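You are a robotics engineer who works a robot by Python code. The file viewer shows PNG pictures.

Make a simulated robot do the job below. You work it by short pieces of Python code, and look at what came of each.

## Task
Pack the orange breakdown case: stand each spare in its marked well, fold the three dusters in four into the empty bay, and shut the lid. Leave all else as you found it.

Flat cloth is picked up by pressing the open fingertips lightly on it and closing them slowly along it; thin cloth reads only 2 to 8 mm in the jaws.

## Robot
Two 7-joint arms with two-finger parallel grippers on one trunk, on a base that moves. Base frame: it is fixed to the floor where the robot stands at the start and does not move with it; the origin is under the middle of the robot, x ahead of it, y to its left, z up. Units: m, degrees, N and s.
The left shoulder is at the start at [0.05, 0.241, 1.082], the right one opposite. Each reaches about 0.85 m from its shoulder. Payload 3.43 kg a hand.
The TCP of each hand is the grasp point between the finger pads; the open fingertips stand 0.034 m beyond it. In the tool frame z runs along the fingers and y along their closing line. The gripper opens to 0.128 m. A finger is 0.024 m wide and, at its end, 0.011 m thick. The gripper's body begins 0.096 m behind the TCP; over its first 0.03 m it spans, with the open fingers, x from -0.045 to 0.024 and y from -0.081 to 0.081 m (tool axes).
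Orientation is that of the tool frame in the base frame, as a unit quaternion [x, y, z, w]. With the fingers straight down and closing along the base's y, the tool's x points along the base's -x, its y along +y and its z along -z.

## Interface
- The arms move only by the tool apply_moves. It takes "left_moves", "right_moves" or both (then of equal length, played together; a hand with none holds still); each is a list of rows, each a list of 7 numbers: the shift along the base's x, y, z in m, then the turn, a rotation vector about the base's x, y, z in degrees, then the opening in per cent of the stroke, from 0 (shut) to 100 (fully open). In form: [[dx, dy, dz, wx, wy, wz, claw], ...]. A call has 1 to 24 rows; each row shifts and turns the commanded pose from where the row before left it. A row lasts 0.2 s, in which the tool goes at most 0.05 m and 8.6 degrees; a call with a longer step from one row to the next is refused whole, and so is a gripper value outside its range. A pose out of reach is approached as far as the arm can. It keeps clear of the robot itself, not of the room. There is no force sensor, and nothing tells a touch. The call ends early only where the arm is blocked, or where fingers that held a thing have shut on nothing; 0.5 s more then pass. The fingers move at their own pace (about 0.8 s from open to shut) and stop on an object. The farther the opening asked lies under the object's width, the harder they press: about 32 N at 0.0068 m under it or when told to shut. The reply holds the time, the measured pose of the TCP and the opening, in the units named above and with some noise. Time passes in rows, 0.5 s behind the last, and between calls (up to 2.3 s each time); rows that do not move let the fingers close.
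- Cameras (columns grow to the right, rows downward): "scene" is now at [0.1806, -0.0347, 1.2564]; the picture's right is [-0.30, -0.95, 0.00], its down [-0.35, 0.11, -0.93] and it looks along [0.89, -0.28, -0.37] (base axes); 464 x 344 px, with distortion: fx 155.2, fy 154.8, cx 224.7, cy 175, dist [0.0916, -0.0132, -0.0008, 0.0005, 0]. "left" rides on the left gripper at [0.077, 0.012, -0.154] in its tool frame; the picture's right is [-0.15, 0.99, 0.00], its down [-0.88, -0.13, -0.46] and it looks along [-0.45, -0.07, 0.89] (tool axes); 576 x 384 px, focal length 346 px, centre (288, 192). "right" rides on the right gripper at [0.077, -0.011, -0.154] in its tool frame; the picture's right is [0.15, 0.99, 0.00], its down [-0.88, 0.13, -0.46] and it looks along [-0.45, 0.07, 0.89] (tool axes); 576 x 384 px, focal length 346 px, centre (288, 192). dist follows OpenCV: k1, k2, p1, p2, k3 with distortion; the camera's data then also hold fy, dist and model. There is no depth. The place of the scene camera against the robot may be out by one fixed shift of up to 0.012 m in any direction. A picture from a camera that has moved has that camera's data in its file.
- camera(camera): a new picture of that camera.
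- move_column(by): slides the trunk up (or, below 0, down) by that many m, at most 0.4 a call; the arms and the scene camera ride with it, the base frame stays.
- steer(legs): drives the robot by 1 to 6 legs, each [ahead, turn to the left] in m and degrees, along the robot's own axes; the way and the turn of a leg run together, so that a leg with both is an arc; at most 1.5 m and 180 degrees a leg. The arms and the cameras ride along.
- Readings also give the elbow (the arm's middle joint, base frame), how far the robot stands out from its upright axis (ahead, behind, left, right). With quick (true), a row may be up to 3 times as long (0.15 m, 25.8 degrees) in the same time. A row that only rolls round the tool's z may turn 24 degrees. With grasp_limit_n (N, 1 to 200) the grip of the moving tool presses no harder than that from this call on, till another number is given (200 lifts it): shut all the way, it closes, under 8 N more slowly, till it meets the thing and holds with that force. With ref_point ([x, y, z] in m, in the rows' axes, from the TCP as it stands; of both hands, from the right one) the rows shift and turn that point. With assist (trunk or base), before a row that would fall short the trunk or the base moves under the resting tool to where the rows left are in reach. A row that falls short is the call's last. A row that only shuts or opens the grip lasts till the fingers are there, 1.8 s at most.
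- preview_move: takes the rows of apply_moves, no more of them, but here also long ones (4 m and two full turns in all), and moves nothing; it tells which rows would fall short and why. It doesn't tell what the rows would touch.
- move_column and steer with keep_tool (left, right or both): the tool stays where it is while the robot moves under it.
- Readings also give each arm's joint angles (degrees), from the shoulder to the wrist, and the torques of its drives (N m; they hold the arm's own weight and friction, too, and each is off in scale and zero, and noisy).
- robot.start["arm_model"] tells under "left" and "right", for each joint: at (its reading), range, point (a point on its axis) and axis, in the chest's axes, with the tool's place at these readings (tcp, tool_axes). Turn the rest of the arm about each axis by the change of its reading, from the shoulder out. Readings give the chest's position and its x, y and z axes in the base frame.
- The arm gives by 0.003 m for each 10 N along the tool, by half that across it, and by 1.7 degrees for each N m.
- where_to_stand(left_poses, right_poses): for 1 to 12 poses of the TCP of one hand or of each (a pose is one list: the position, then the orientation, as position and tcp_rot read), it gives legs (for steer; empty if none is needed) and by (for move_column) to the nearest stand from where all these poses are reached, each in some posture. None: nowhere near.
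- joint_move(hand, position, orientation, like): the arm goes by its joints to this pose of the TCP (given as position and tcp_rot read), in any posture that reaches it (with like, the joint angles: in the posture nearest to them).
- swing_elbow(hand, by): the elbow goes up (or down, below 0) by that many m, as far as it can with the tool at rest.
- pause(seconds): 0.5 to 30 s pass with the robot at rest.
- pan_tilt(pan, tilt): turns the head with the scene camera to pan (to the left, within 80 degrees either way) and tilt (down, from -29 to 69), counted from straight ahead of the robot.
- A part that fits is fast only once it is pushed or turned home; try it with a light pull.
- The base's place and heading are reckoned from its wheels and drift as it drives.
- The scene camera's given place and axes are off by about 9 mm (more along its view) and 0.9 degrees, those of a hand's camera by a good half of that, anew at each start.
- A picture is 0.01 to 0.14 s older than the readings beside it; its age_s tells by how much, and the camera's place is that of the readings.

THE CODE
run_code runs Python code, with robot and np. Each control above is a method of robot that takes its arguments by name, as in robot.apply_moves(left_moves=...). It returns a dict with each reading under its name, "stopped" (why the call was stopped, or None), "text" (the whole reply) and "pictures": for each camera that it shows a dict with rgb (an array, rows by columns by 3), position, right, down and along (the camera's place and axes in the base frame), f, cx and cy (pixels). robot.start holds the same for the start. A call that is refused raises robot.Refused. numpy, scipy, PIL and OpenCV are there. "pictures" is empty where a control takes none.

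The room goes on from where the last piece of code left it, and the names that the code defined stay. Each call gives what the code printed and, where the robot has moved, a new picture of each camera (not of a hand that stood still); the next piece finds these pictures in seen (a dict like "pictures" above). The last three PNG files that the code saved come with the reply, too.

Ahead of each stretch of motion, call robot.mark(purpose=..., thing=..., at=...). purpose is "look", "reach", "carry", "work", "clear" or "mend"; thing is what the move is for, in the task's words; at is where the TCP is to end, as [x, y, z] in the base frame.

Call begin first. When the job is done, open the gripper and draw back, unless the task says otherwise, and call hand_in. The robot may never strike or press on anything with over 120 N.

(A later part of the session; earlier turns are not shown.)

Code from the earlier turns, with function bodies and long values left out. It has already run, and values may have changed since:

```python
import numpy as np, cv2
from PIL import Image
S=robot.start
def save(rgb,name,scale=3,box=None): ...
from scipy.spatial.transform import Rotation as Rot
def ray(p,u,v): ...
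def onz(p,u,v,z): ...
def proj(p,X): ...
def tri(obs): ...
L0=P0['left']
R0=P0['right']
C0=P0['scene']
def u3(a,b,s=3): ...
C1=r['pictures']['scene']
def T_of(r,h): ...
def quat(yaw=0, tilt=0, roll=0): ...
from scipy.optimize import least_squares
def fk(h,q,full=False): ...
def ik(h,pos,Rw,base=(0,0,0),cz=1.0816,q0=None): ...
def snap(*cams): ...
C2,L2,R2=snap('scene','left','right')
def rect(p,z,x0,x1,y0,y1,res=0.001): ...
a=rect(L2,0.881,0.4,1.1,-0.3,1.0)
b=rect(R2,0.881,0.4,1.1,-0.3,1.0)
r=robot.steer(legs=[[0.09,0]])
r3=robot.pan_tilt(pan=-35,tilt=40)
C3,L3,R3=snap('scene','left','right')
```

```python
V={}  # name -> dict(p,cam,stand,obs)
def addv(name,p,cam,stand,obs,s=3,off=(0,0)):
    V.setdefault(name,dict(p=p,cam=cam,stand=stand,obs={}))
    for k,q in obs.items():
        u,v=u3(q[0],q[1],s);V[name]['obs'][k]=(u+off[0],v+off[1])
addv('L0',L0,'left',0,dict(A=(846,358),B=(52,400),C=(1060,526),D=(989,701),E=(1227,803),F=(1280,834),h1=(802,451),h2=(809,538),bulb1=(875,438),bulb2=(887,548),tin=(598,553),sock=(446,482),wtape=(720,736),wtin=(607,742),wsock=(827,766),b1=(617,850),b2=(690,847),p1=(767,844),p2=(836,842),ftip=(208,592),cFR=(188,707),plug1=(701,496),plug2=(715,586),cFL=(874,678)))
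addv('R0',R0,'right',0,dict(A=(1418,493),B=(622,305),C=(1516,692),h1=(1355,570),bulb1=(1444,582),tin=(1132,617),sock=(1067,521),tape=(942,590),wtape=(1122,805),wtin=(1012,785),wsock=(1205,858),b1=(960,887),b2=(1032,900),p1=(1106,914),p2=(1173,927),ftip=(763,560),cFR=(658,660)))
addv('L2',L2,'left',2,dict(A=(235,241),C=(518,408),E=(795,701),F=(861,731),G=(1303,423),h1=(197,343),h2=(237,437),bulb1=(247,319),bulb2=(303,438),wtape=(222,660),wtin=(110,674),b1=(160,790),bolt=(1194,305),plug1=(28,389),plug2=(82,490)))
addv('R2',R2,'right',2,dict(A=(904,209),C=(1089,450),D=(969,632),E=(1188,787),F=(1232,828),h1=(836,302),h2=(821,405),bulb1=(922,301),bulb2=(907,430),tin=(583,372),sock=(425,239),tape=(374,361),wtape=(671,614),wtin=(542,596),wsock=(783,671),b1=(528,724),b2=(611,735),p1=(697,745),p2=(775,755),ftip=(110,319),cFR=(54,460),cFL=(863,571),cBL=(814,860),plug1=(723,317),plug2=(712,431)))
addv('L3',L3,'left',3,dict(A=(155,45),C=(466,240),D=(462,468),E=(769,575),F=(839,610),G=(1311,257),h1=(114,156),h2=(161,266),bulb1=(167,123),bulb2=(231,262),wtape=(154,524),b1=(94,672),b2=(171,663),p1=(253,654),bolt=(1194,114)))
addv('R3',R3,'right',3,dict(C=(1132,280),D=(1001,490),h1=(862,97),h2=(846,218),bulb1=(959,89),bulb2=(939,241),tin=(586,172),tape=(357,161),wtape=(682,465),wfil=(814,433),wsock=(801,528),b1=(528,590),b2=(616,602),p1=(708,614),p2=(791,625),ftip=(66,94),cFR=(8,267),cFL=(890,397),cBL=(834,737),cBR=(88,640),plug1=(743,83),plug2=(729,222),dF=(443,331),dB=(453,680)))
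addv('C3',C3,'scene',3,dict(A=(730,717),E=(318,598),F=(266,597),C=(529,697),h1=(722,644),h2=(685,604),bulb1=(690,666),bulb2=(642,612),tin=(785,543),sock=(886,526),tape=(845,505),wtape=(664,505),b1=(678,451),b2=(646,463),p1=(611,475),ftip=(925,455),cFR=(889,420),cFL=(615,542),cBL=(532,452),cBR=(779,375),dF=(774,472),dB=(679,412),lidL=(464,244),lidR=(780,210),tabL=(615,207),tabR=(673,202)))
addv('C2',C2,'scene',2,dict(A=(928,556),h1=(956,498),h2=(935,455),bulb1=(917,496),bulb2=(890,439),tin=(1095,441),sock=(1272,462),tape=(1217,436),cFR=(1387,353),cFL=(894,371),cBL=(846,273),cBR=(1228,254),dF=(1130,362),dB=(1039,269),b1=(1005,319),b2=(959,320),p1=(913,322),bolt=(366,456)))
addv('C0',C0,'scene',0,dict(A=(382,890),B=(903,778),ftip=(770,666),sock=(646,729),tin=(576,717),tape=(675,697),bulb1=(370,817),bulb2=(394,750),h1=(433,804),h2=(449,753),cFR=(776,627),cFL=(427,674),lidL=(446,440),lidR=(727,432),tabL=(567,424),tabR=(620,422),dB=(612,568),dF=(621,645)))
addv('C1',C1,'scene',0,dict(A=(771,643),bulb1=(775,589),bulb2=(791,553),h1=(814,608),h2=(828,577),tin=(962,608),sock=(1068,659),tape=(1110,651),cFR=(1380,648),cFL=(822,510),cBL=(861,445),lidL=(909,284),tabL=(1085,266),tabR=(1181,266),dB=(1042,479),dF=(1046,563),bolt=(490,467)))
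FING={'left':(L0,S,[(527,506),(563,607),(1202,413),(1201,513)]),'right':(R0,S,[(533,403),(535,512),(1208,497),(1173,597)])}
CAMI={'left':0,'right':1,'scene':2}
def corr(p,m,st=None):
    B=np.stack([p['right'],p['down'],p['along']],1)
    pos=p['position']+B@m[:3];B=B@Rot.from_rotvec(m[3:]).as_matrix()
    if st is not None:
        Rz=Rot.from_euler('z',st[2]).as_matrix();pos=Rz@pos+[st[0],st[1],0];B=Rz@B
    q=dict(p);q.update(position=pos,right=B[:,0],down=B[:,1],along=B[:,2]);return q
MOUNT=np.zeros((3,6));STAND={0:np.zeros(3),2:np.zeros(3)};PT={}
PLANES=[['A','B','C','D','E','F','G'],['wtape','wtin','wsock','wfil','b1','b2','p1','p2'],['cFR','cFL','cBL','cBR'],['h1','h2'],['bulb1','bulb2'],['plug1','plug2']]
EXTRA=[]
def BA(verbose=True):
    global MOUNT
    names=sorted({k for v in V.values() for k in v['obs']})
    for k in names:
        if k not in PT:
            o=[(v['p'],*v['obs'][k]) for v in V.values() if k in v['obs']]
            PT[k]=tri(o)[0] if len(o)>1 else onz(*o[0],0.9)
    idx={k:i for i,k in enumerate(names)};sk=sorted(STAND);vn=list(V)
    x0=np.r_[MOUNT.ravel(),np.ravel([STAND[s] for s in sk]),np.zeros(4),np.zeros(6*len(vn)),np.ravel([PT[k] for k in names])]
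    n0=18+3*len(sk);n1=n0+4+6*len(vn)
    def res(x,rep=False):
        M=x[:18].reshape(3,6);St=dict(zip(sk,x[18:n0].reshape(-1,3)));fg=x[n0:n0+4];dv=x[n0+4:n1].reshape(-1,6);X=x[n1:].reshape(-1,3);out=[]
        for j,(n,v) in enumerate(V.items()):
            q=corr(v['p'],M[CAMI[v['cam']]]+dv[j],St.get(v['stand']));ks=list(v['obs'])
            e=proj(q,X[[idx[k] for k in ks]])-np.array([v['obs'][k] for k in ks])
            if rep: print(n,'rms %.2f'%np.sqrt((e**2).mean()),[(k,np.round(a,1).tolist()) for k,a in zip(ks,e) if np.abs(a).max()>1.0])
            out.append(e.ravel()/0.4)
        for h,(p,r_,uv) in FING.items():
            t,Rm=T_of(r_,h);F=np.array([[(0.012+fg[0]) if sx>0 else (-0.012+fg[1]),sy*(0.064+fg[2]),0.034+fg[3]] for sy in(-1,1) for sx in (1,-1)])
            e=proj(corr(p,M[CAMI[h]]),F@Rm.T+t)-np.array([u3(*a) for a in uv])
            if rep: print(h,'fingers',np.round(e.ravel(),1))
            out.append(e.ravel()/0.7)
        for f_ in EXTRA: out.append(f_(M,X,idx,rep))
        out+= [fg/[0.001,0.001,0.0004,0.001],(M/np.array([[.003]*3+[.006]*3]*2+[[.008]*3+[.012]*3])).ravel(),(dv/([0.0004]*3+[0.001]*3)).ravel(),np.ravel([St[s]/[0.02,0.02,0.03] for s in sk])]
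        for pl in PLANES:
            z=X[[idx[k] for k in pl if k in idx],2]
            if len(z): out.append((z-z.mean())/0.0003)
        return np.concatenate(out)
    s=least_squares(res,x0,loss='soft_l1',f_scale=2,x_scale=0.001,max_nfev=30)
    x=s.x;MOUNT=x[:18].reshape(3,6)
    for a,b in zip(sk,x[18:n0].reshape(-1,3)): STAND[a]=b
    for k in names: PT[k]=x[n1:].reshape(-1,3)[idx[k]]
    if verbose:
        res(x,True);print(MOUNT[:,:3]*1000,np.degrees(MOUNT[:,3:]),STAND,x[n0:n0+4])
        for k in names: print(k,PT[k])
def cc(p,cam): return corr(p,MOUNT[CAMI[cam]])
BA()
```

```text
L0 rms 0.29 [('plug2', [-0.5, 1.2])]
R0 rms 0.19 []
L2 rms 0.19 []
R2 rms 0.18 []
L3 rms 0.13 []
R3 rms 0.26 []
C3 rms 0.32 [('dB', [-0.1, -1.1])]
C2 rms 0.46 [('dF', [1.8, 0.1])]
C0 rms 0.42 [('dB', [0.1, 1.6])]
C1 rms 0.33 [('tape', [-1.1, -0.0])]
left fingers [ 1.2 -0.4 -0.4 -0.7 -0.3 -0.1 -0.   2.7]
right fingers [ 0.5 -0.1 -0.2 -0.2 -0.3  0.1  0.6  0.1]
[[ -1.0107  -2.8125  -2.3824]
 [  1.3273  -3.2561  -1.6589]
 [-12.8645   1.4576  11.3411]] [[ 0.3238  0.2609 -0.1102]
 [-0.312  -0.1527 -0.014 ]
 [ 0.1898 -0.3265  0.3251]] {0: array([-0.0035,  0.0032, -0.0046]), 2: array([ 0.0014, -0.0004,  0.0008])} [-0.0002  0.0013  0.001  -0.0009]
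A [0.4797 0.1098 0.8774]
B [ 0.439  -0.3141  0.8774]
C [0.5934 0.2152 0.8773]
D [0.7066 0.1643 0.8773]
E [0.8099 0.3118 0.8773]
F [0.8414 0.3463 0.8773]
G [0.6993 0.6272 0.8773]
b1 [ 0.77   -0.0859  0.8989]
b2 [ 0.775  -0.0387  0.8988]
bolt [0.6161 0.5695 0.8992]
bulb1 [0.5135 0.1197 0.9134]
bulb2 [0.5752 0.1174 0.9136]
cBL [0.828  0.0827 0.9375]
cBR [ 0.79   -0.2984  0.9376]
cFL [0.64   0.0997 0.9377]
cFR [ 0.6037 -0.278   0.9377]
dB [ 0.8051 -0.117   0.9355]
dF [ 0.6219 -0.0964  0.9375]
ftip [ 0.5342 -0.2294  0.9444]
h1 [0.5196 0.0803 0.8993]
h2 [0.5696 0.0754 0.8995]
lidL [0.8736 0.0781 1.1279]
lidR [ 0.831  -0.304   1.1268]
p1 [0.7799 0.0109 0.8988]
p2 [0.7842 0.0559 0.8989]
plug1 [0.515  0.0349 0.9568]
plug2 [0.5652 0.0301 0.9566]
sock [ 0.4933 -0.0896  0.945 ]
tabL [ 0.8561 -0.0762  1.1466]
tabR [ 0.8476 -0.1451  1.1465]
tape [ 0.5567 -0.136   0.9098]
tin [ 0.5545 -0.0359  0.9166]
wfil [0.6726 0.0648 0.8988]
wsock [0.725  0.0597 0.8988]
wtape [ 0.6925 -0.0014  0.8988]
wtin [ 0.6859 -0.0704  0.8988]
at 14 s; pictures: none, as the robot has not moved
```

```python
from scipy.spatial.transform import Slerp
ZB=0.8773
LAST=r3
GRIP={'left':100.,'right':100.}
def pose(h,r=None):
    r=r or LAST;return np.array(r[h+'_position'],float),Rot.from_quat(r[h+'_tcp_rot'])
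def W(p,R=None,g=None,v=0.04,n=0): return dict(p=None if p is None else np.array(p,float),R=R,g=g,v=v,n=n)
def pct(w): return float(np.clip(w/0.128*100,0,100))
def plan(smooth=1.3,**H):
    hs=list(H);K=len(H[hs[0]]);P={};Rr={};G={}
    for h in hs:
        p,R_=pose(h);P[h]=[p];Rr[h]=[R_];G[h]=[GRIP[h]]
        for w in H[h]:
            P[h].append(P[h][-1] if w['p'] is None else w['p']);Rr[h].append(Rr[h][-1] if w['R'] is None else w['R']);G[h].append(G[h][-1] if w['g'] is None else w['g'])
    d=[max([0.05]+[max(np.linalg.norm(P[h][i+1]-P[h][i])/H[h][i]['v'],np.degrees((Rr[h][i+1]*Rr[h][i].inv()).magnitude())/7.8,H[h][i]['n']) for h in hs]) for i in range(K)]
    T=np.r_[0,np.cumsum(d)];N=int(np.ceil(T[-1]+smooth-1e-6));T=T*(N-smooth)/T[-1]
    out={}
    for h in hs:
        sl=Slerp(T,Rot.concatenate(Rr[h]));PP=np.array(P[h]);rows=[];pp,Rp=P[h][0],Rr[h][0]
        for k in range(1,N+1):
            ts=np.clip(k-np.linspace(0,smooth,15),0,T[-1])
            p=np.array([np.interp(ts,T,PP[:,j]).mean() for j in range(3)]);R_=sl(ts).mean()
            i=min(np.searchsorted(T,k-smooth/2-0.5,side='right'),K);i=max(i,1)
            rows.append([*(p-pp),*np.degrees((R_*Rp.inv()).as_rotvec()),G[h][i] if k<N else G[h][-1]]);pp,Rp=p,R_
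        out[h]=[[float(a) for a in r_] for r_ in rows]
    return out
def run(rows,quiet=False,**kw):
    global LAST
    N=len(next(iter(rows.values())));nch=int(np.ceil(N/24));sz=int(np.ceil(N/nch))
    for a in range(0,N,sz):
        r=robot.apply_moves(**{h+'_moves':v[a:a+sz] for h,v in rows.items()},**kw);LAST=r
        for h,v in rows.items(): GRIP[h]=v[a:a+sz][-1][6]
        if r['stopped']: print('STOPPED',r['stopped']);break
    if not quiet:
        for h in rows: print(h,'t',r['time_s'],'N',N,np.array(r[h+'_position']),'w',r[h+'_grip_width'],'q',r[h+'_joint angles'],'cz',r['chest position'][2])
    return r
def go(smooth=1.3,kw={},**H): return run(plan(smooth,**H),**kw)
def prev(smooth=1.3,**H):
    rows=plan(smooth,**H);print(robot.preview_move(**{h+'_moves':v[:24] for h,v in rows.items()})['text'])
def grip(h,g,**kw): return run({h:[[0,0,0,0,0,0,g]]},**kw)
def mark(pu,th,at): robot.mark(purpose=pu,thing=th,at=[float(a) for a in at])
w=[W([0.565,-0.085,1.06],quat(-15),pct(0.085))]
prev(right=w)
mark('reach','tape roll',[0.5567,-0.136,0.932])
r=go(right=w)
print(r['text'])
R4,=snap('right');r4=r
save(R4['rgb'],'a.png',3)
```

```text
every row is in reach
right t 16.6 N 8 [ 0.5649 -0.0859  1.0591] w 0.0851 q [147.5, 63.1, -123.5, 98.9, -63.5, 105.6, -137.9] cz 1.0814
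time_s: 16.6
left_position: [0.6362, 0.4101, 1.2632]
left_tcp_rot: [0.044, 0.999, 0.0, 0.001]
left_grip_width: 0.1281
left_joint angles: [154.3, 7.0, -130.7, 49.5, -26.3, 115.3, -146.9]
left_joint torques: [12.07, 0.76, 1.87, -3.49, 0.07, 0.06, 0.1]
left_elbow: [0.423, 0.566, 1.355]
right_position: [0.5649, -0.0859, 1.0591]
right_tcp_rot: [0.131, 0.991, 0.001, -0.002]
right_grip_width: 0.0851
right_joint angles: [147.5, 63.1, -123.5, 98.9, -63.5, 105.6, -137.9]
right_joint torques: [7.85, -9.08, 5.39, -2.41, 0.02, -0.03, 0.05]
right_elbow: [0.302, -0.2, 1.206]
right joints allow a turn about the tool's z of: [310.0, -30.0]
trunk travel left (down, up): [-0.253, 0.148]
robot x, y, heading: [0.2007, 0.3171, -5.2]
stands out: [0.47, 0.28, 0.34, 0.58]
chest position: [0.2046, 0.3204, 1.0814]
chest axes: [[0.9962, -0.0876, 0.0001], [0.0876, 0.9962, -0.0001], [-0.0001, 0.0001, 1.0]]
head pan, tilt: [-35.0, 40.1]
at 17 s; pictures: scene, right, a.png
```

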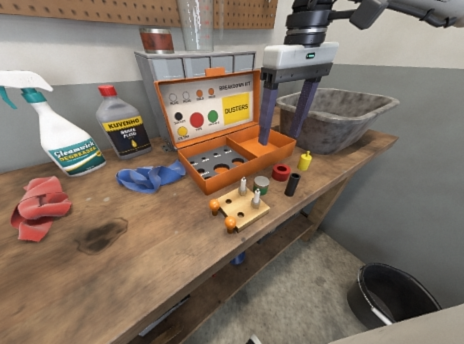

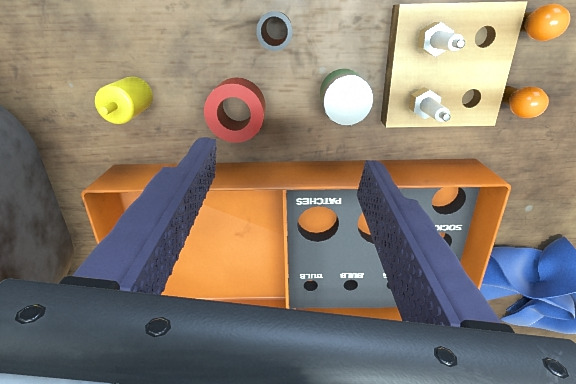

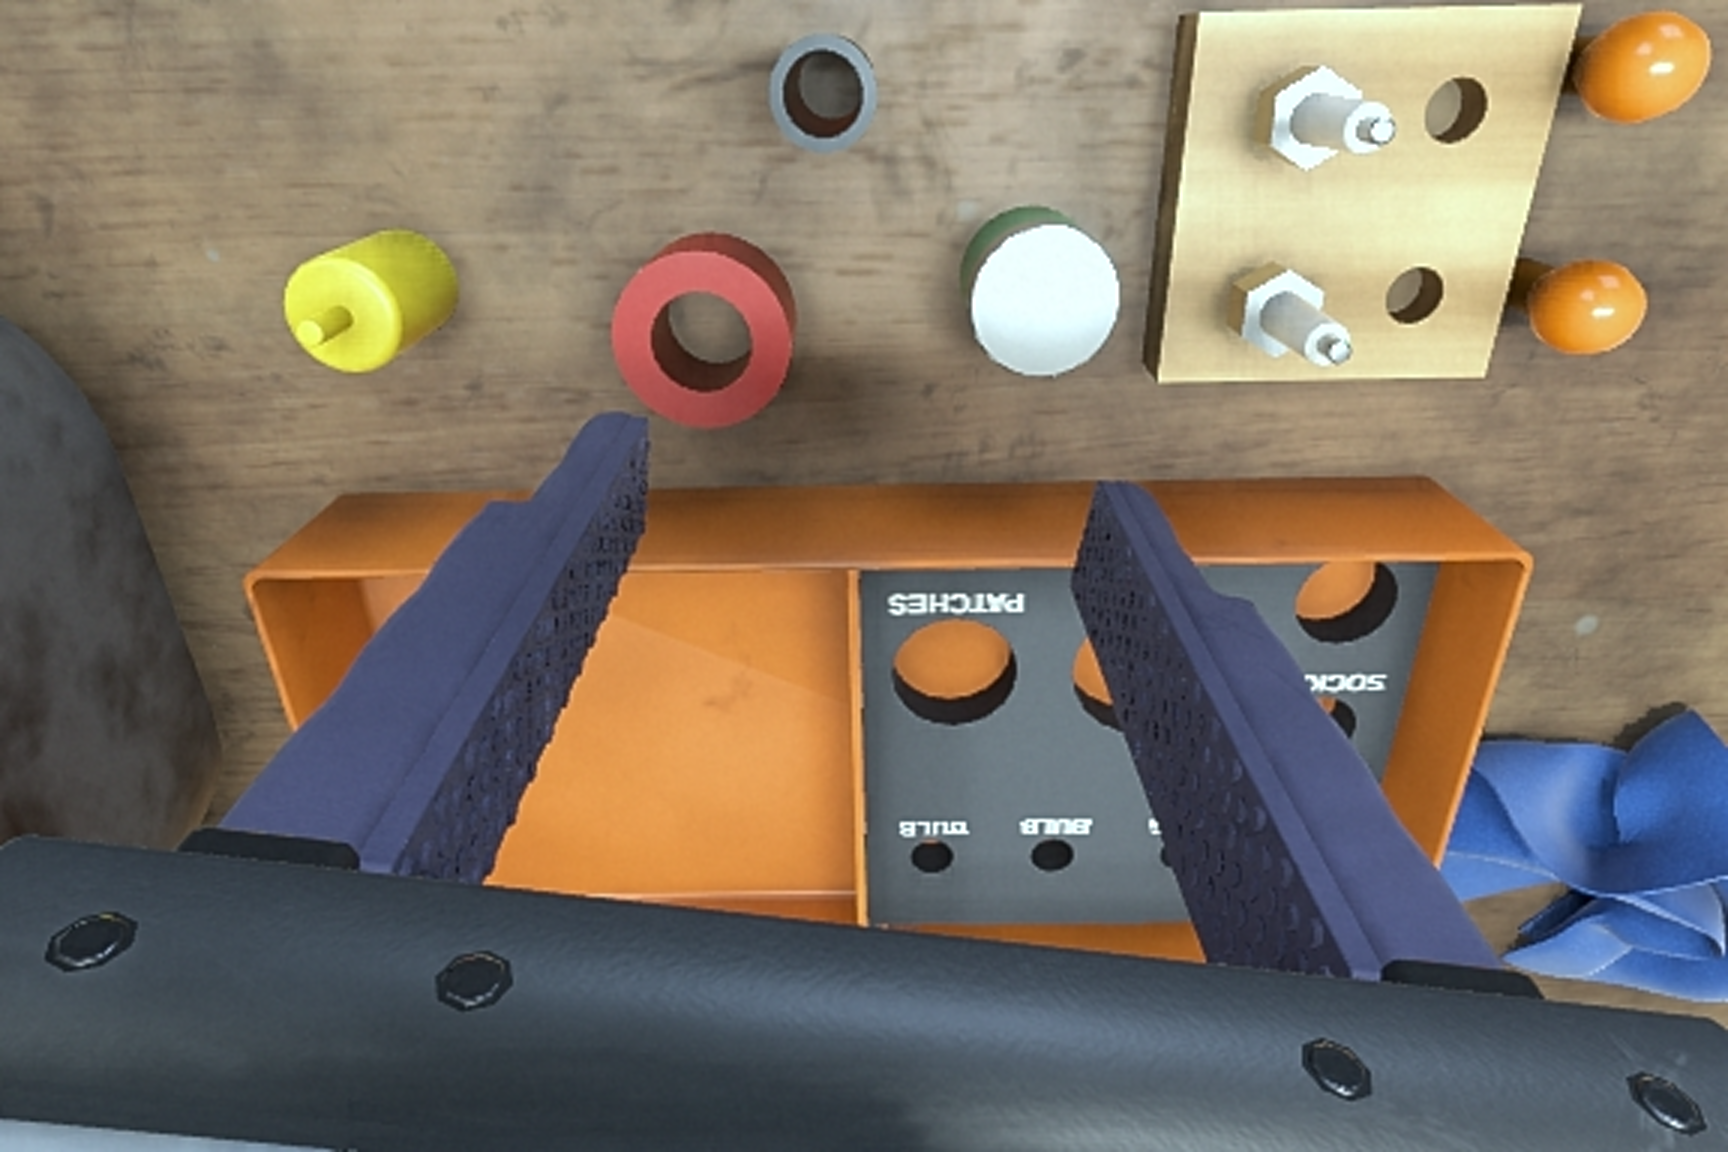

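```python
addv('R4',R4,'right',3,dict(D=(1586,624),h1=(1456,110),h2=(1414,295),bulb1=(1642,67),bulb2=(1587,307),tin=(1045,299),sock=(823,93),tape=(702,340),wtin=(954,671),b1=(932,856),b2=(1052,855),ftip=(309,333),cFR=(241,577),cFL=(1535,556),plug1=(1379,130),plug2=(1335,349),dF=(853,570),wfil=(1346,597)))
BA()
Rc=cc(R4,'right')
def dia(p,a,b,z): return np.linalg.norm(onz(p,*u3(*a),z)-onz(p,*u3(*b),z))
print('tape',dia(Rc,(611,338),(793,340),0.9098),'tin',dia(Rc,(971,299),(1119,299),0.9166),'sock',dia(Rc,(770,93),(877,93),0.945),'wtin',dia(Rc,(892,671),(1016,671),0.8988),'b',dia(Rc,(911,856),(953,856),0.8988),dia(Rc,(1031,855),(1073,855),0.8988),'h',dia(Rc,(1386,295),(1442,295),0.8993),'wfil',dia(Rc,(1295,600),(1397,597),0.8988),'fil',dia(Rc,(284,310),(401,318),0.928),'noz',dia(Rc,(296,333),(323,333),0.944),'ins',dia(Rc,(1368,103),(1366,153),0.95))
Rc3=cc(R3,'right')
print('wtape',dia(Rc3,(628,462),(736,468),0.8988),'wsock',dia(Rc3,(776,528),(827,528),0.8988),'wp',dia(Rc3,(694,614),(723,614),0.8988),'wb',dia(Rc3,(601,602),(632,602),0.8988),'bulb',dia(Rc3,(909,241),(969,241),0.9135))
Image.fromarray(rect(Rc,0.8988,0.46,0.86,-0.3,0.16,0.0003)).save('a.png')
save(C2['rgb'],'b.png',10,(280,120,464,190))
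```

```text
L0 rms 0.30 [('plug2', [-0.7, 1.1])]
R0 rms 0.22 []
L2 rms 0.19 []
R2 rms 0.19 []
L3 rms 0.13 []
R3 rms 0.29 [('dF', [0.2, 1.1])]
C3 rms 0.32 [('dB', [-0.1, -1.1])]
C2 rms 0.46 [('dF', [1.6, 0.4])]
C0 rms 0.46 [('dB', [0.1, 1.6]), ('dF', [1.2, 0.5])]
C1 rms 0.37 [('tape', [-1.3, -0.1])]
R4 rms 0.32 [('cFR', [1.3, 0.1])]
left fingers [ 1.3 -0.4 -0.2 -0.7 -0.2 -0.1  0.1  2.7]
right fingers [ 0.4 -0.1 -0.3 -0.2 -0.4  0.2  0.4  0.2]
[[ -0.7857  -3.172   -2.2977]
 [  1.4432  -3.6232  -1.6536]
 [-12.9944   0.8382  10.8584]] [[ 0.3001  0.1743 -0.1244]
 [-0.3403 -0.1479 -0.0412]
 [ 0.2294 -0.2859  0.3251]] {0: array([-0.0027,  0.0044, -0.0048]), 2: array([0.0016, 0.0001, 0.0002])} [ 0.0001  0.0016  0.0009 -0.0009]
A [0.4796 0.1103 0.8795]
B [ 0.439  -0.3121  0.8795]
C [0.593  0.2153 0.8794]
D [0.7055 0.1646 0.8794]
E [0.8087 0.3115 0.8794]
F [0.8401 0.3457 0.8794]
G [0.6985 0.6255 0.8794]
b1 [ 0.7687 -0.0846  0.9014]
b2 [ 0.7736 -0.0377  0.9013]
bolt [0.6157 0.5682 0.9014]
bulb1 [0.5133 0.1201 0.9153]
bulb2 [0.5746 0.1179 0.9156]
cBL [0.8259 0.0832 0.9402]
cBR [ 0.788  -0.2958  0.9404]
cFL [0.639  0.1005 0.9405]
cFR [ 0.6026 -0.276   0.9403]
dB [ 0.8034 -0.1156  0.938 ]
dF [ 0.6222 -0.0967  0.9381]
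ftip [ 0.5338 -0.2275  0.9464]
h1 [0.5194 0.0809 0.9015]
h2 [0.5692 0.076  0.9015]
lidL [0.872  0.0786 1.1294]
lidR [ 0.8295 -0.3022  1.1285]
p1 [0.7784 0.0117 0.9012]
p2 [0.7827 0.0565 0.9013]
plug1 [0.5151 0.0356 0.9583]
plug2 [0.565  0.0305 0.958 ]
sock [ 0.4934 -0.0884  0.9468]
tabL [ 0.8547 -0.0752  1.1482]
tabR [ 0.8462 -0.144   1.148 ]
tape [ 0.5558 -0.1341  0.9123]
tin [ 0.5539 -0.0349  0.9188]
wfil [0.6707 0.0656 0.9013]
wsock [0.7238 0.0603 0.9013]
wtape [ 0.6915 -0.0004  0.9012]
wtin [ 0.6848 -0.0692  0.9012]
tape 0.05350840454554657 tin 0.04177045944837183 sock 0.025069177353930695 wtin 0.0443178792085312 b 0.016617430802778197 0.01659817652162324 h 0.016675707705327225 wfil 0.03483889479339593 fil 0.03161426782367532 noz 0.007039495136810049 ins 0.010886054871529043
wtape 0.05436186010211477 wsock 0.026532275367708677 wp 0.015760044885453073 wb 0.016752106441874668 bulb 0.0265220141141207
at 17 s; pictures: a.png, b.png
```

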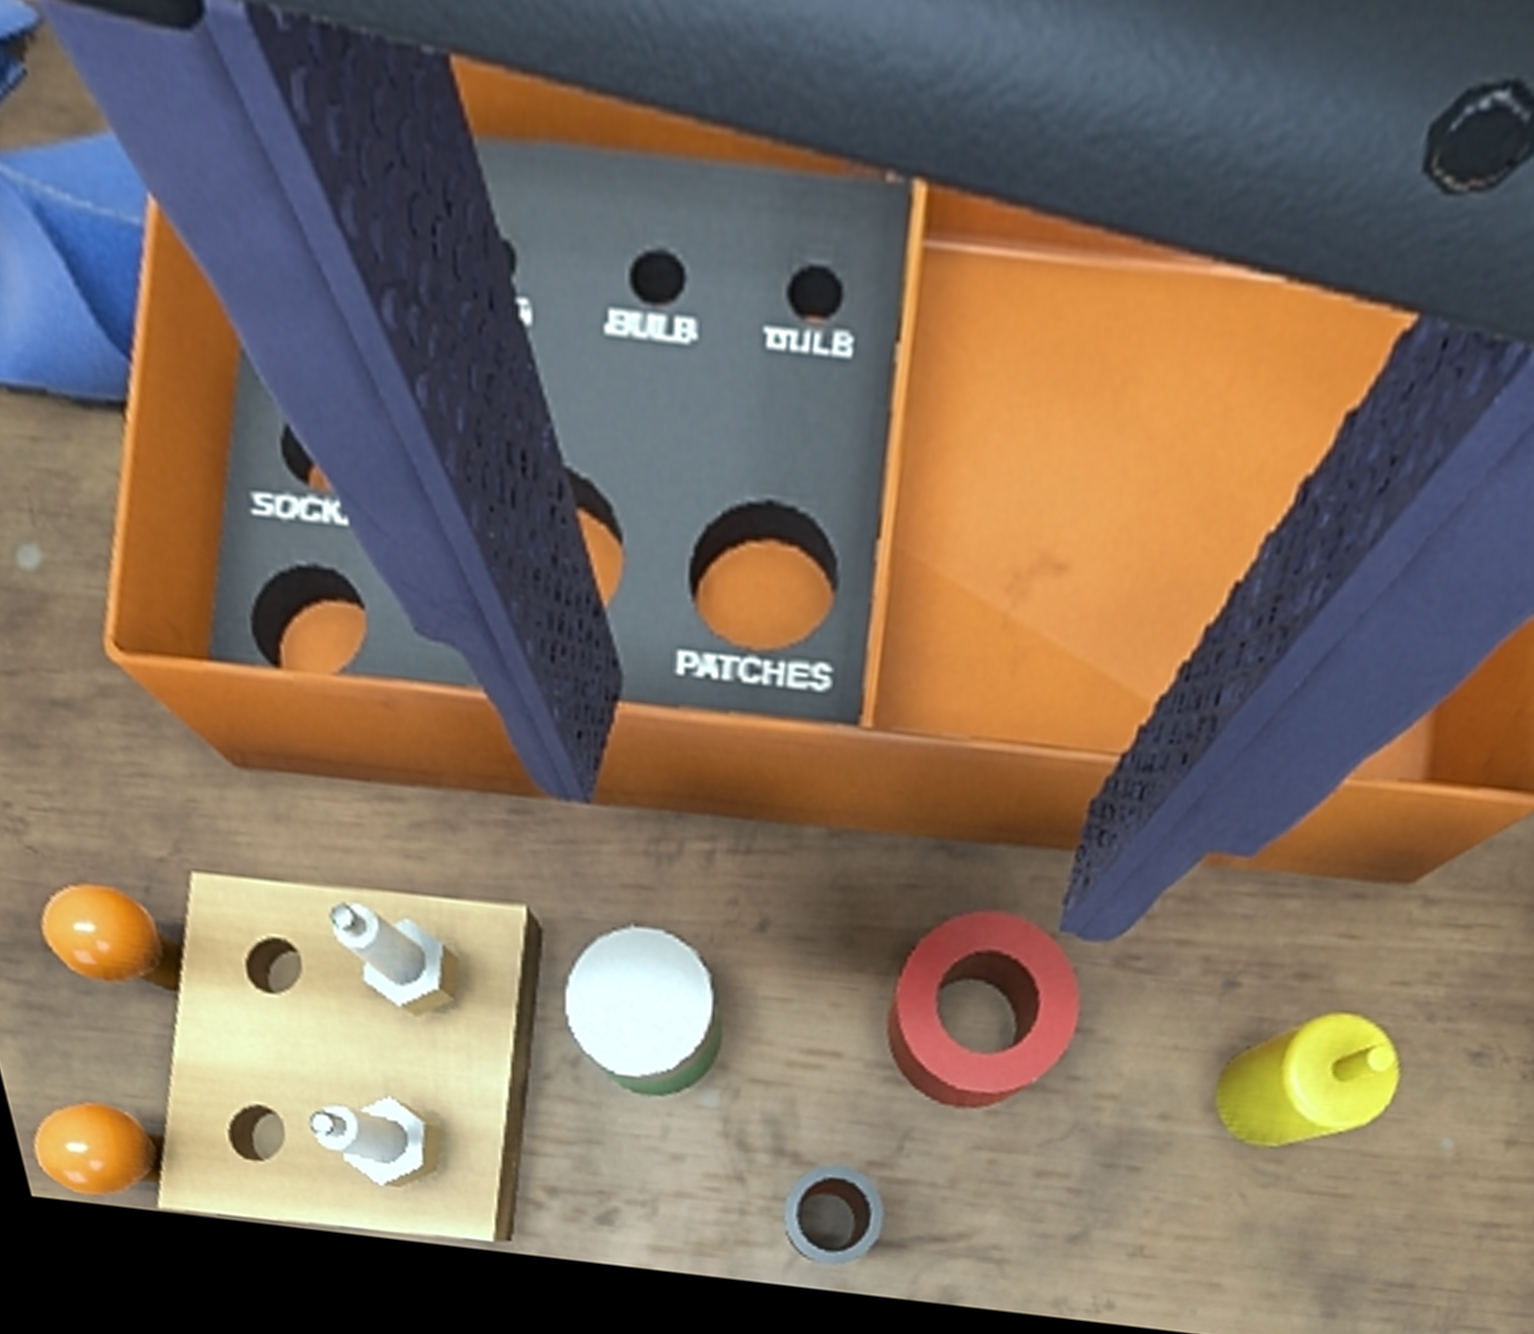

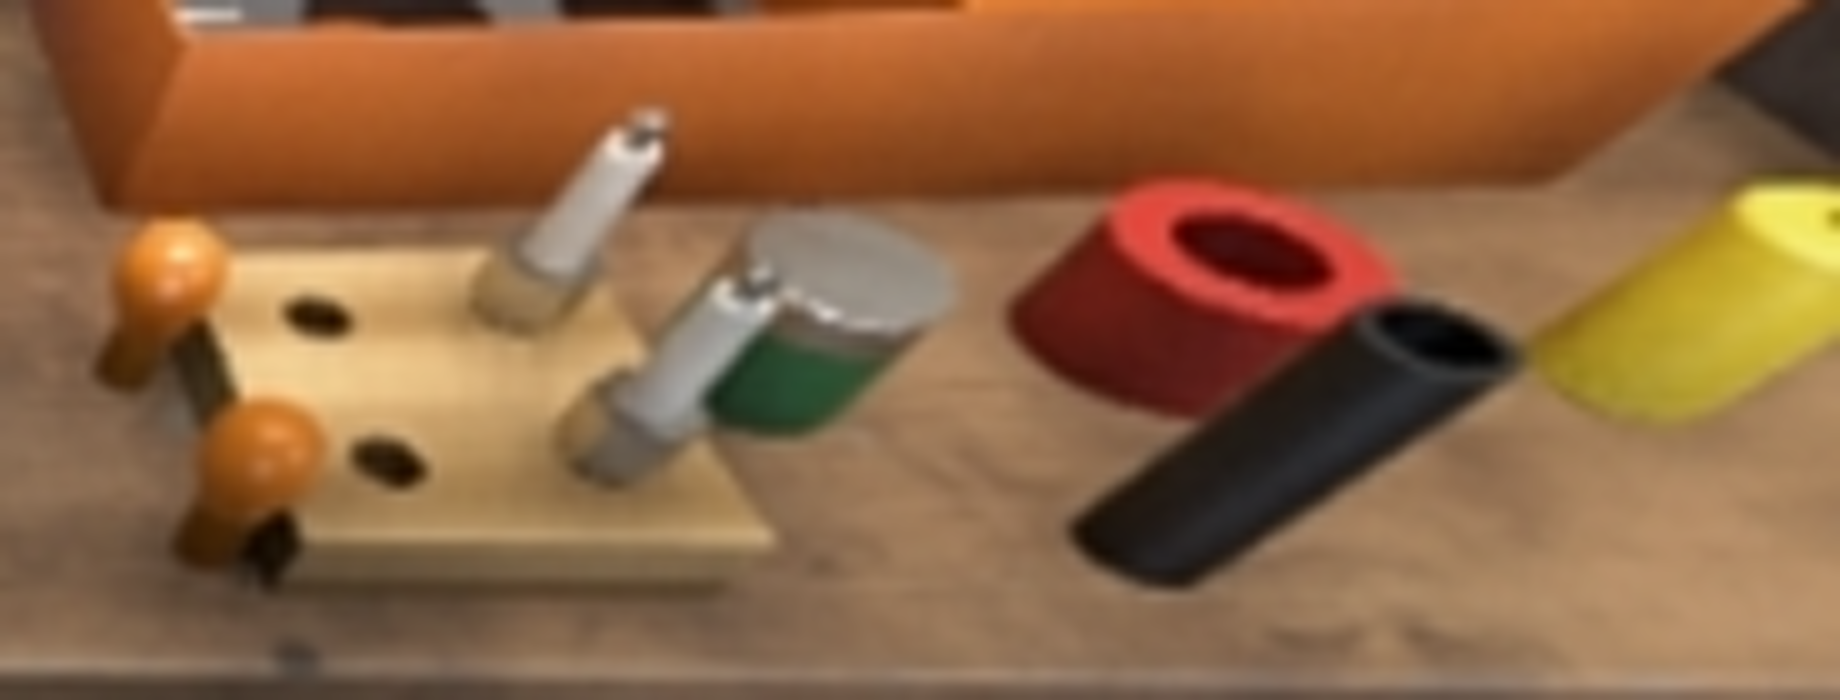

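```python
ZB=0.8795
t=PT['tape']
r=go(right=[W([t[0],t[1],0.975],quat(-15),pct(0.076)),W([t[0],t[1],0.933],v=0.02)])
R5,=snap('right');r5=r
r=grip('right',0,kw={}) if False else run({'right':[[0,0,0,0,0,0,0]]},grasp_limit_n=15)
R6,=snap('right');r6=r
save(R5['rgb'],'a.png',3);save(R6['rgb'],'b.png',3)
```

```text
right t 18.1 N 6 [ 0.5556 -0.1331  0.9329] w 0.076 q [137.4, 77.5, -127.5, 107.6, -78.7, 95.8, -142.5] cz 1.0814
right t 20.0 N 1 [ 0.5554 -0.1331  0.9339] w 0.0512 q [137.5, 77.5, -127.4, 107.6, -78.6, 95.9, -142.5] cz 1.0814
at 20 s; pictures: scene, right, a.png, b.png
```

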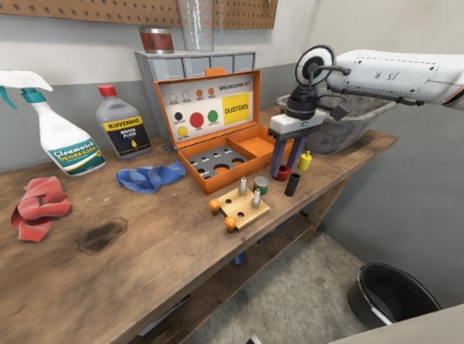

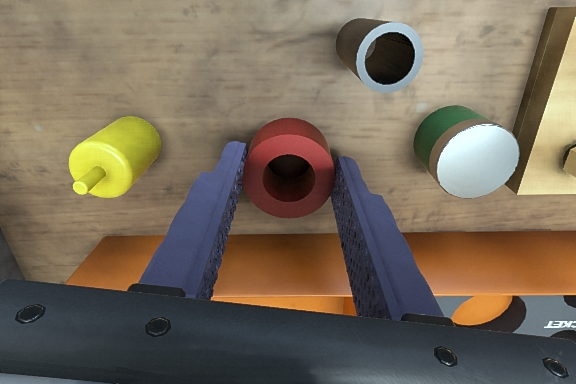

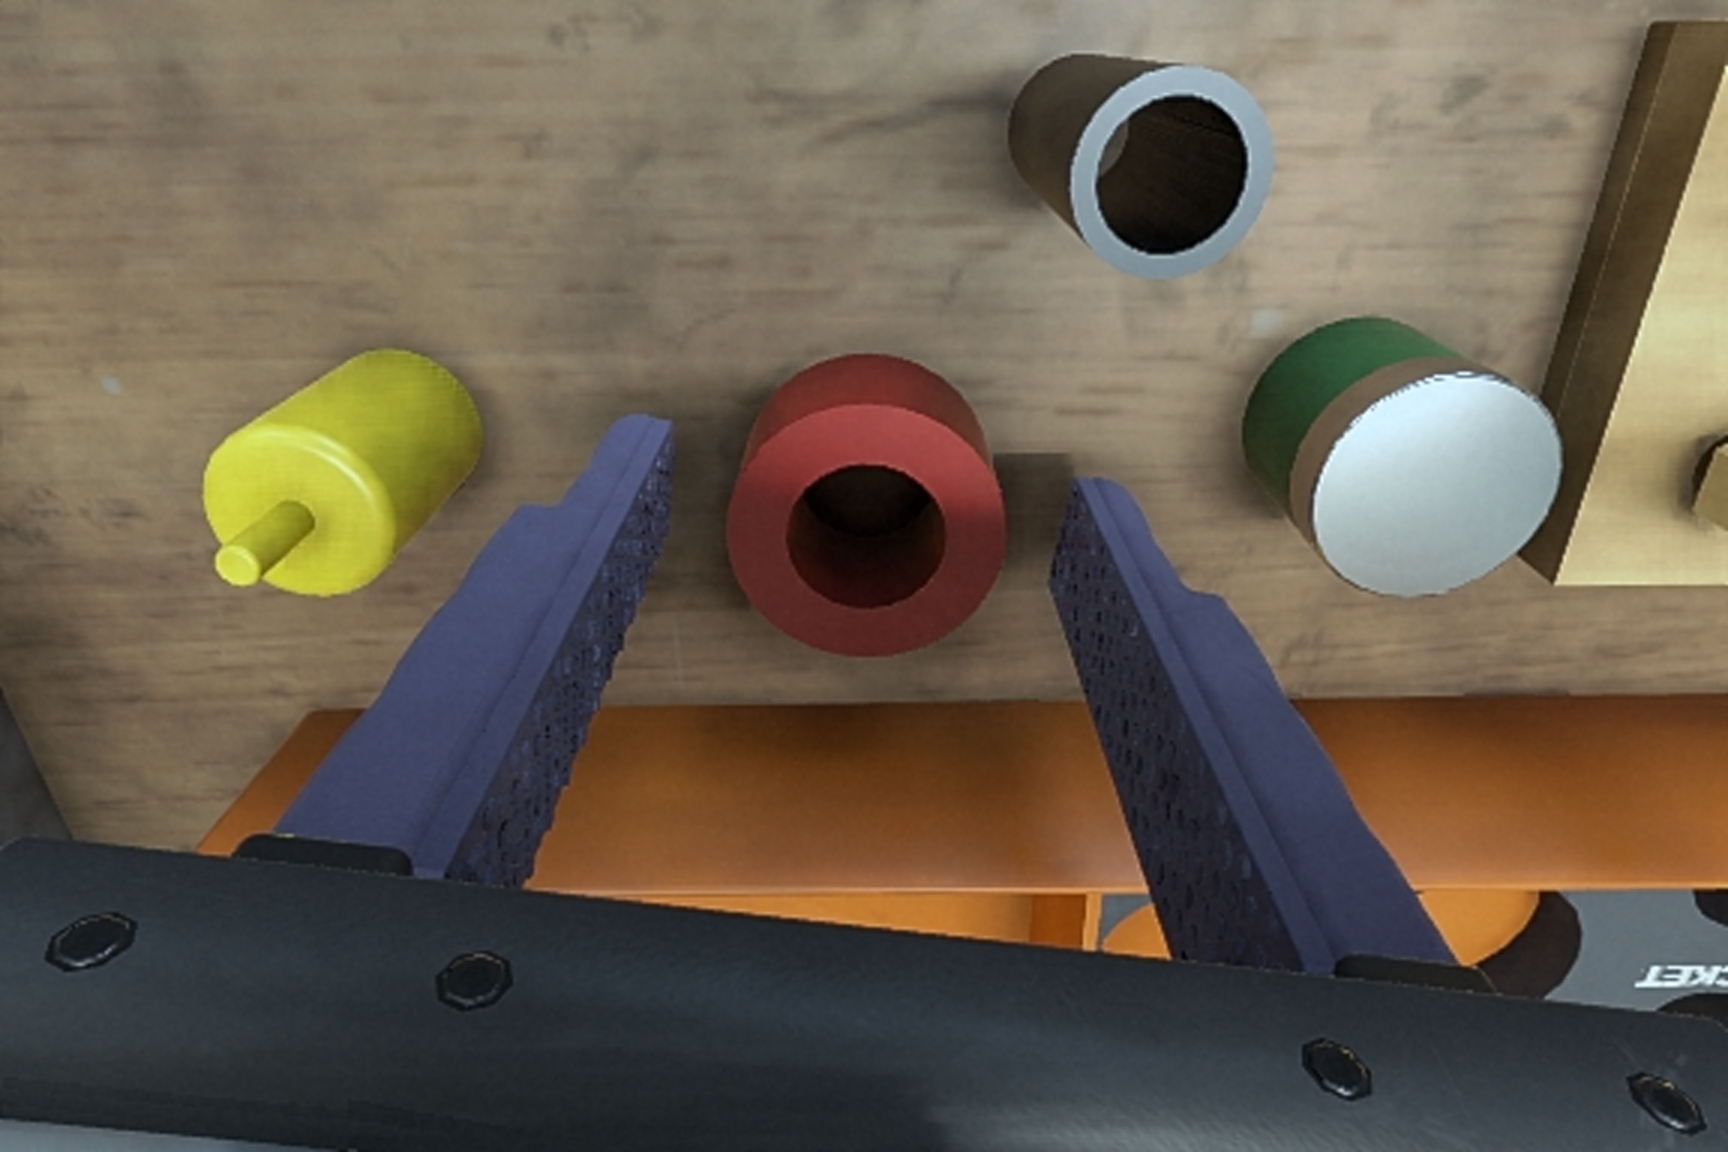

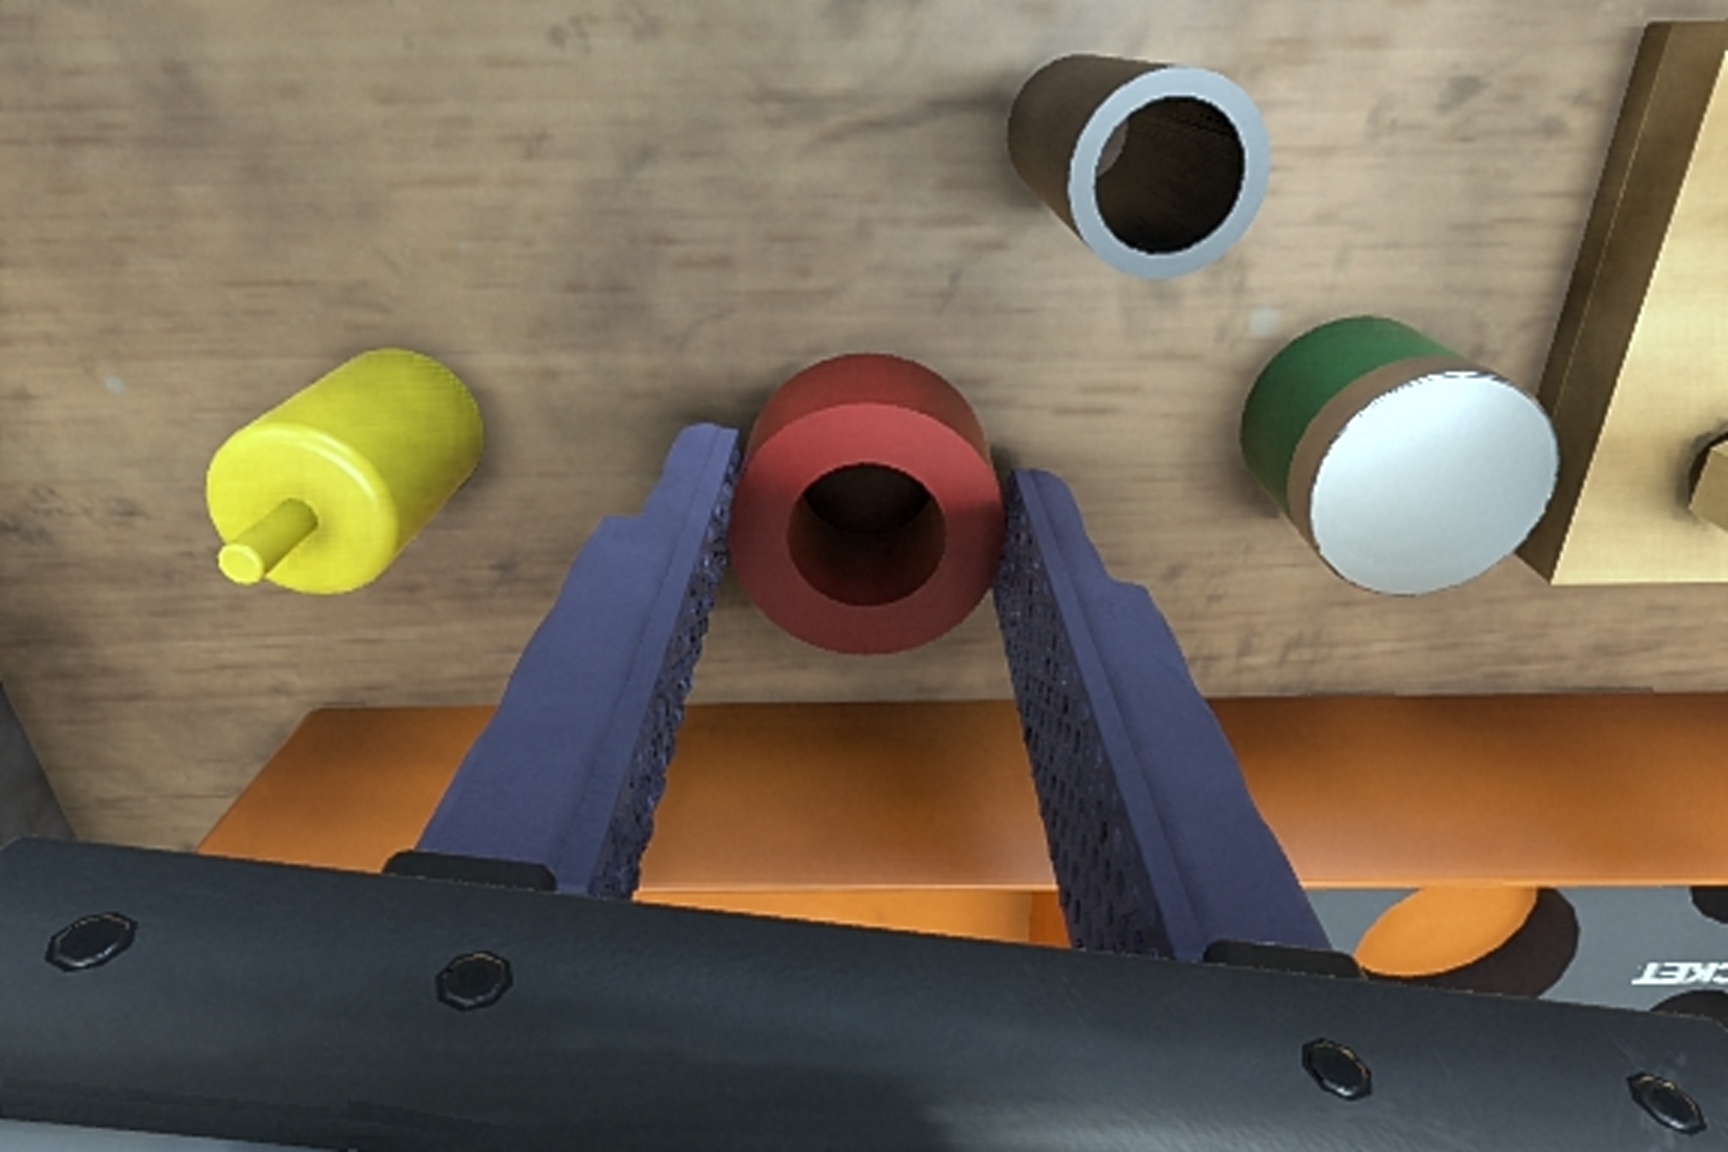

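```python
from scipy.ndimage import map_coordinates, gaussian_filter1d
def snap(*cams):
    global LAST
    out=[]
    for c in cams:
        r=robot.camera(camera=c);out.append(r['pictures'][c])
        if 'right_position' in r: LAST=r
    return out
rr=robot.camera(camera='right');print([k for k in rr if k!='pictures'],rr.get('right_position'),rr.get('time_s'))
def edges(p,c,r0,arcs=((0,360),),win=0.0015,step=4,minc=6):
    ang=np.radians(np.concatenate([np.arange(a,b,step) for a,b in arcs]));rs=np.linspace(r0-win-0.0006,r0+win+0.0006,61)
    D=np.stack([np.cos(ang),np.sin(ang),0*ang],1)
    X=np.array(c)[None,None]+D[:,None]*rs[None,:,None];uv=proj(p,X.reshape(-1,3))
    im=p['rgb'].astype(float)
    I=np.stack([map_coordinates(im[...,k],[uv[:,1],uv[:,0]],order=3,mode='nearest') for k in range(3)],1).reshape(len(ang),61,3)
    dr=rs[1]-rs[0];g=np.linalg.norm(gaussian_filter1d(I,0.00025/dr,axis=1,order=1,mode='nearest'),axis=2)/dr*0.001
    m=int(0.0006/dr);j=g[:,m:-m].argmax(1)+m;ok=(g[np.arange(len(j)),j]>minc)&(j>m)&(j<60-m)
    return (np.array(c)[None]+D*rs[j][:,None])[ok]
def fitc(p,c,r0,arcs=((0,360),),win=0.0015,fixr=False,it=2,step=4):
    c=np.array(c,float)
    for _ in range(it):
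        E=edges(p,c,r0,arcs,win,step)
        f=lambda x:np.linalg.norm(E[:,:2]-x[:2],axis=1)-(r0 if fixr else x[2])
        s=least_squares(f,[c[0],c[1],r0],loss='cauchy',f_scale=0.0002,x_scale=0.001);c[:2]=s.x[:2]
        if not fixr: r0=s.x[2]
        win=max(0.0008,win/2)
    return c,r0,float(np.median(np.abs(s.fun))),E
def overlay(p,items,name,box=None,s=5):
    rgb=p['rgb'];box=box or (0,0,rgb.shape[1],rgb.shape[0])
    im=cv2.resize(rgb[box[1]:box[3],box[0]:box[2]],None,fx=s,fy=s,interpolation=cv2.INTER_CUBIC)
    for X,col in items:
        for u,v in proj(p,X): cv2.circle(im,(int(round((u-box[0]+.5)*s-.5)),int(round((v-box[1]+.5)*s-.5))),1,col,-1)
    Image.fromarray(im).save(name)
def circ(c,r,n=48):
    a=np.linspace(0,2*np.pi,n,endpoint=False);return np.array(c)+r*np.stack([np.cos(a),np.sin(a),0*a],1)
R6,=snap('right');r6=LAST
Rc=cc(R6,'right')
ob={}
for k,r0,arcs in (('tape',0.015,((0,360),)),('sock',0.0123,((0,360),)),('tin',0.0207,((0,360),))):
    c,rr_,e,E=fitc(Rc,PT[k],r0,arcs,0.002);print(k,c,rr_,e,len(E),PT[k]);ob[k]=proj(Rc,c)[0]
c,rr_,e,E=fitc(Rc,PT['tape'],0.026,((-60,30),(120,210)));print('outer',c,rr_,e)
cb,rr_,e,E=fitc(Rc,[*PT['tape'][:2],ZB],0.026,((105,225),),fixr=True);print('bottom',cb,rr_,e)
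addv('R6',R6,'right',3,dict(ftip=(240,562),H=(114,384),I=(1263,323)))
V['R6']['obs'].update(ob)
addv('R4',R4,'right',3,dict(H=(212,254),I=(968,209)))
addv('R3',R3,'right',3,dict(H=(24,39)));addv('R2',R2,'right',2,dict(H=(66,246),I=(563,303)));addv('R0',R0,'right',0,dict(H=(665,463)))
PLANES[0]+=['H','I']
R4c=cc(R4,'right')
for k,r0 in (('tape',0.015),('sock',0.0123),('tin',0.0207),('wtin',0.022),('b1',0.0083),('b2',0.0083),('h1',0.0083),('h2',0.0083)):
    c,rr_,e,E=fitc(R4c,PT[k],r0);print(k,c,rr_,e,len(E));V['R4']['obs'][k]=proj(R4c,c)[0]
BA()
```

```text
['stopped', 'text', 'taken'] None None
tape [ 0.5565 -0.1335  0.9123] 0.014765404504852975 4.9037033254493816e-05 90 [ 0.5558 -0.1341  0.9123]
sock [ 0.4943 -0.0873  0.9468] 0.012615900113255536 3.758515527303458e-05 90 [ 0.4934 -0.0884  0.9468]
tin [ 0.5554 -0.0337  0.9188] 0.020880505118781943 0.00012338481848511718 90 [ 0.5539 -0.0349  0.9188]
outer [ 0.5564 -0.1334  0.9123] 0.025914086210086496 6.893766062369099e-05
bottom [ 0.5567 -0.1335  0.8795] 0.026 4.832496790846408e-05
tape [ 0.5562 -0.1336  0.9123] 0.014771504194891323 8.945410486108259e-05 90
sock [ 0.494  -0.0879  0.9468] 0.012509445018992814 9.829137719751836e-05 89
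tin [ 0.5549 -0.0344  0.9188] 0.020706199179395427 0.0001155206096778022 90
wtin [ 0.6859 -0.069   0.9012] 0.022065734975296233 0.00014660649565044828 89
b1 [ 0.7698 -0.0843  0.9014] 0.008201538532863942 0.00010830228212174546 82
b2 [ 0.7745 -0.0374  0.9013] 0.008202759727709728 7.270984903014026e-05 90
h1 [0.5199 0.0817 0.9015] 0.008270846025255855 8.066652792767994e-05 90
h2 [0.5697 0.0766 0.9015] 0.00824293379259428 5.185653800527171e-05 90
L0 rms 0.31 [('plug2', [-0.7, 1.1])]
R0 rms 0.22 []
L2 rms 0.20 []
R2 rms 0.22 []
L3 rms 0.13 []
R3 rms 0.28 []
C3 rms 0.32 [('dB', [-0.1, -1.1])]
C2 rms 0.48 [('dF', [1.7, 0.4])]
C0 rms 0.46 [('dB', [0.1, 1.6]), ('dF', [1.2, 0.5])]
C1 rms 0.37 [('tape', [-1.3, -0.1])]
R4 rms 0.30 [('cFR', [1.2, 0.3])]
R6 rms 0.25 []
left fingers [ 1.4 -0.4 -0.2 -0.8 -0.2 -0.   0.1  2.7]
right fingers [ 0.3 -0.2 -0.4 -0.2 -0.5  0.2  0.4  0.2]
[[ -0.8511  -3.3801  -2.4412]
 [  1.39    -3.8839  -1.7182]
 [-12.9567   0.481   10.7705]] [[ 0.2779  0.1806 -0.1399]
 [-0.3757 -0.1229 -0.057 ]
 [ 0.2253 -0.302   0.3264]] {0: array([-0.0023,  0.0048, -0.0052]), 2: array([0.0018, 0.0002, 0.0001])} [ 0.0002  0.0018  0.0009 -0.0008]
A [0.4798 0.1105 0.8801]
B [ 0.4392 -0.3115  0.8802]
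C [0.593  0.2154 0.8801]
D [0.7054 0.1647 0.8801]
E [0.8085 0.3115 0.8801]
F [0.8399 0.3457 0.8801]
G [0.6983 0.6251 0.8801]
H [ 0.519  -0.2857  0.8801]
I [ 0.5331 -0.0516  0.8801]
b1 [ 0.7686 -0.0843  0.902 ]
b2 [ 0.7735 -0.0374  0.9019]
bolt [0.6156 0.5679 0.9022]
bulb1 [0.5134 0.1203 0.9159]
bulb2 [0.5747 0.1181 0.9162]
cBL [0.8259 0.0834 0.9407]
cBR [ 0.788  -0.2952  0.9409]
cFL [0.6389 0.1007 0.941 ]
cFR [ 0.6026 -0.2753  0.9408]
dB [ 0.8034 -0.1152  0.9385]
dF [ 0.6221 -0.0963  0.9387]
ftip [ 0.5337 -0.2273  0.9462]
h1 [0.5195 0.0811 0.902 ]
h2 [0.5693 0.0762 0.9021]
lidL [0.8719 0.0788 1.1298]
lidR [ 0.8295 -0.3019  1.1287]
p1 [0.7784 0.012  0.9019]
p2 [0.7826 0.0568 0.902 ]
plug1 [0.5151 0.0358 0.9588]
plug2 [0.5649 0.0308 0.9585]
sock [ 0.4937 -0.0879  0.9475]
tabL [ 0.8545 -0.0749  1.1485]
tabR [ 0.8461 -0.1436  1.1484]
tape [ 0.556  -0.1338  0.9127]
tin [ 0.5543 -0.0345  0.9196]
wfil [0.6706 0.0658 0.9019]
wsock [0.7237 0.0605 0.9019]
wtape [ 0.6915 -0.0001  0.9018]
wtin [ 0.685  -0.0689  0.9019]
at 20 s; pictures: none, as the robot has not moved
```

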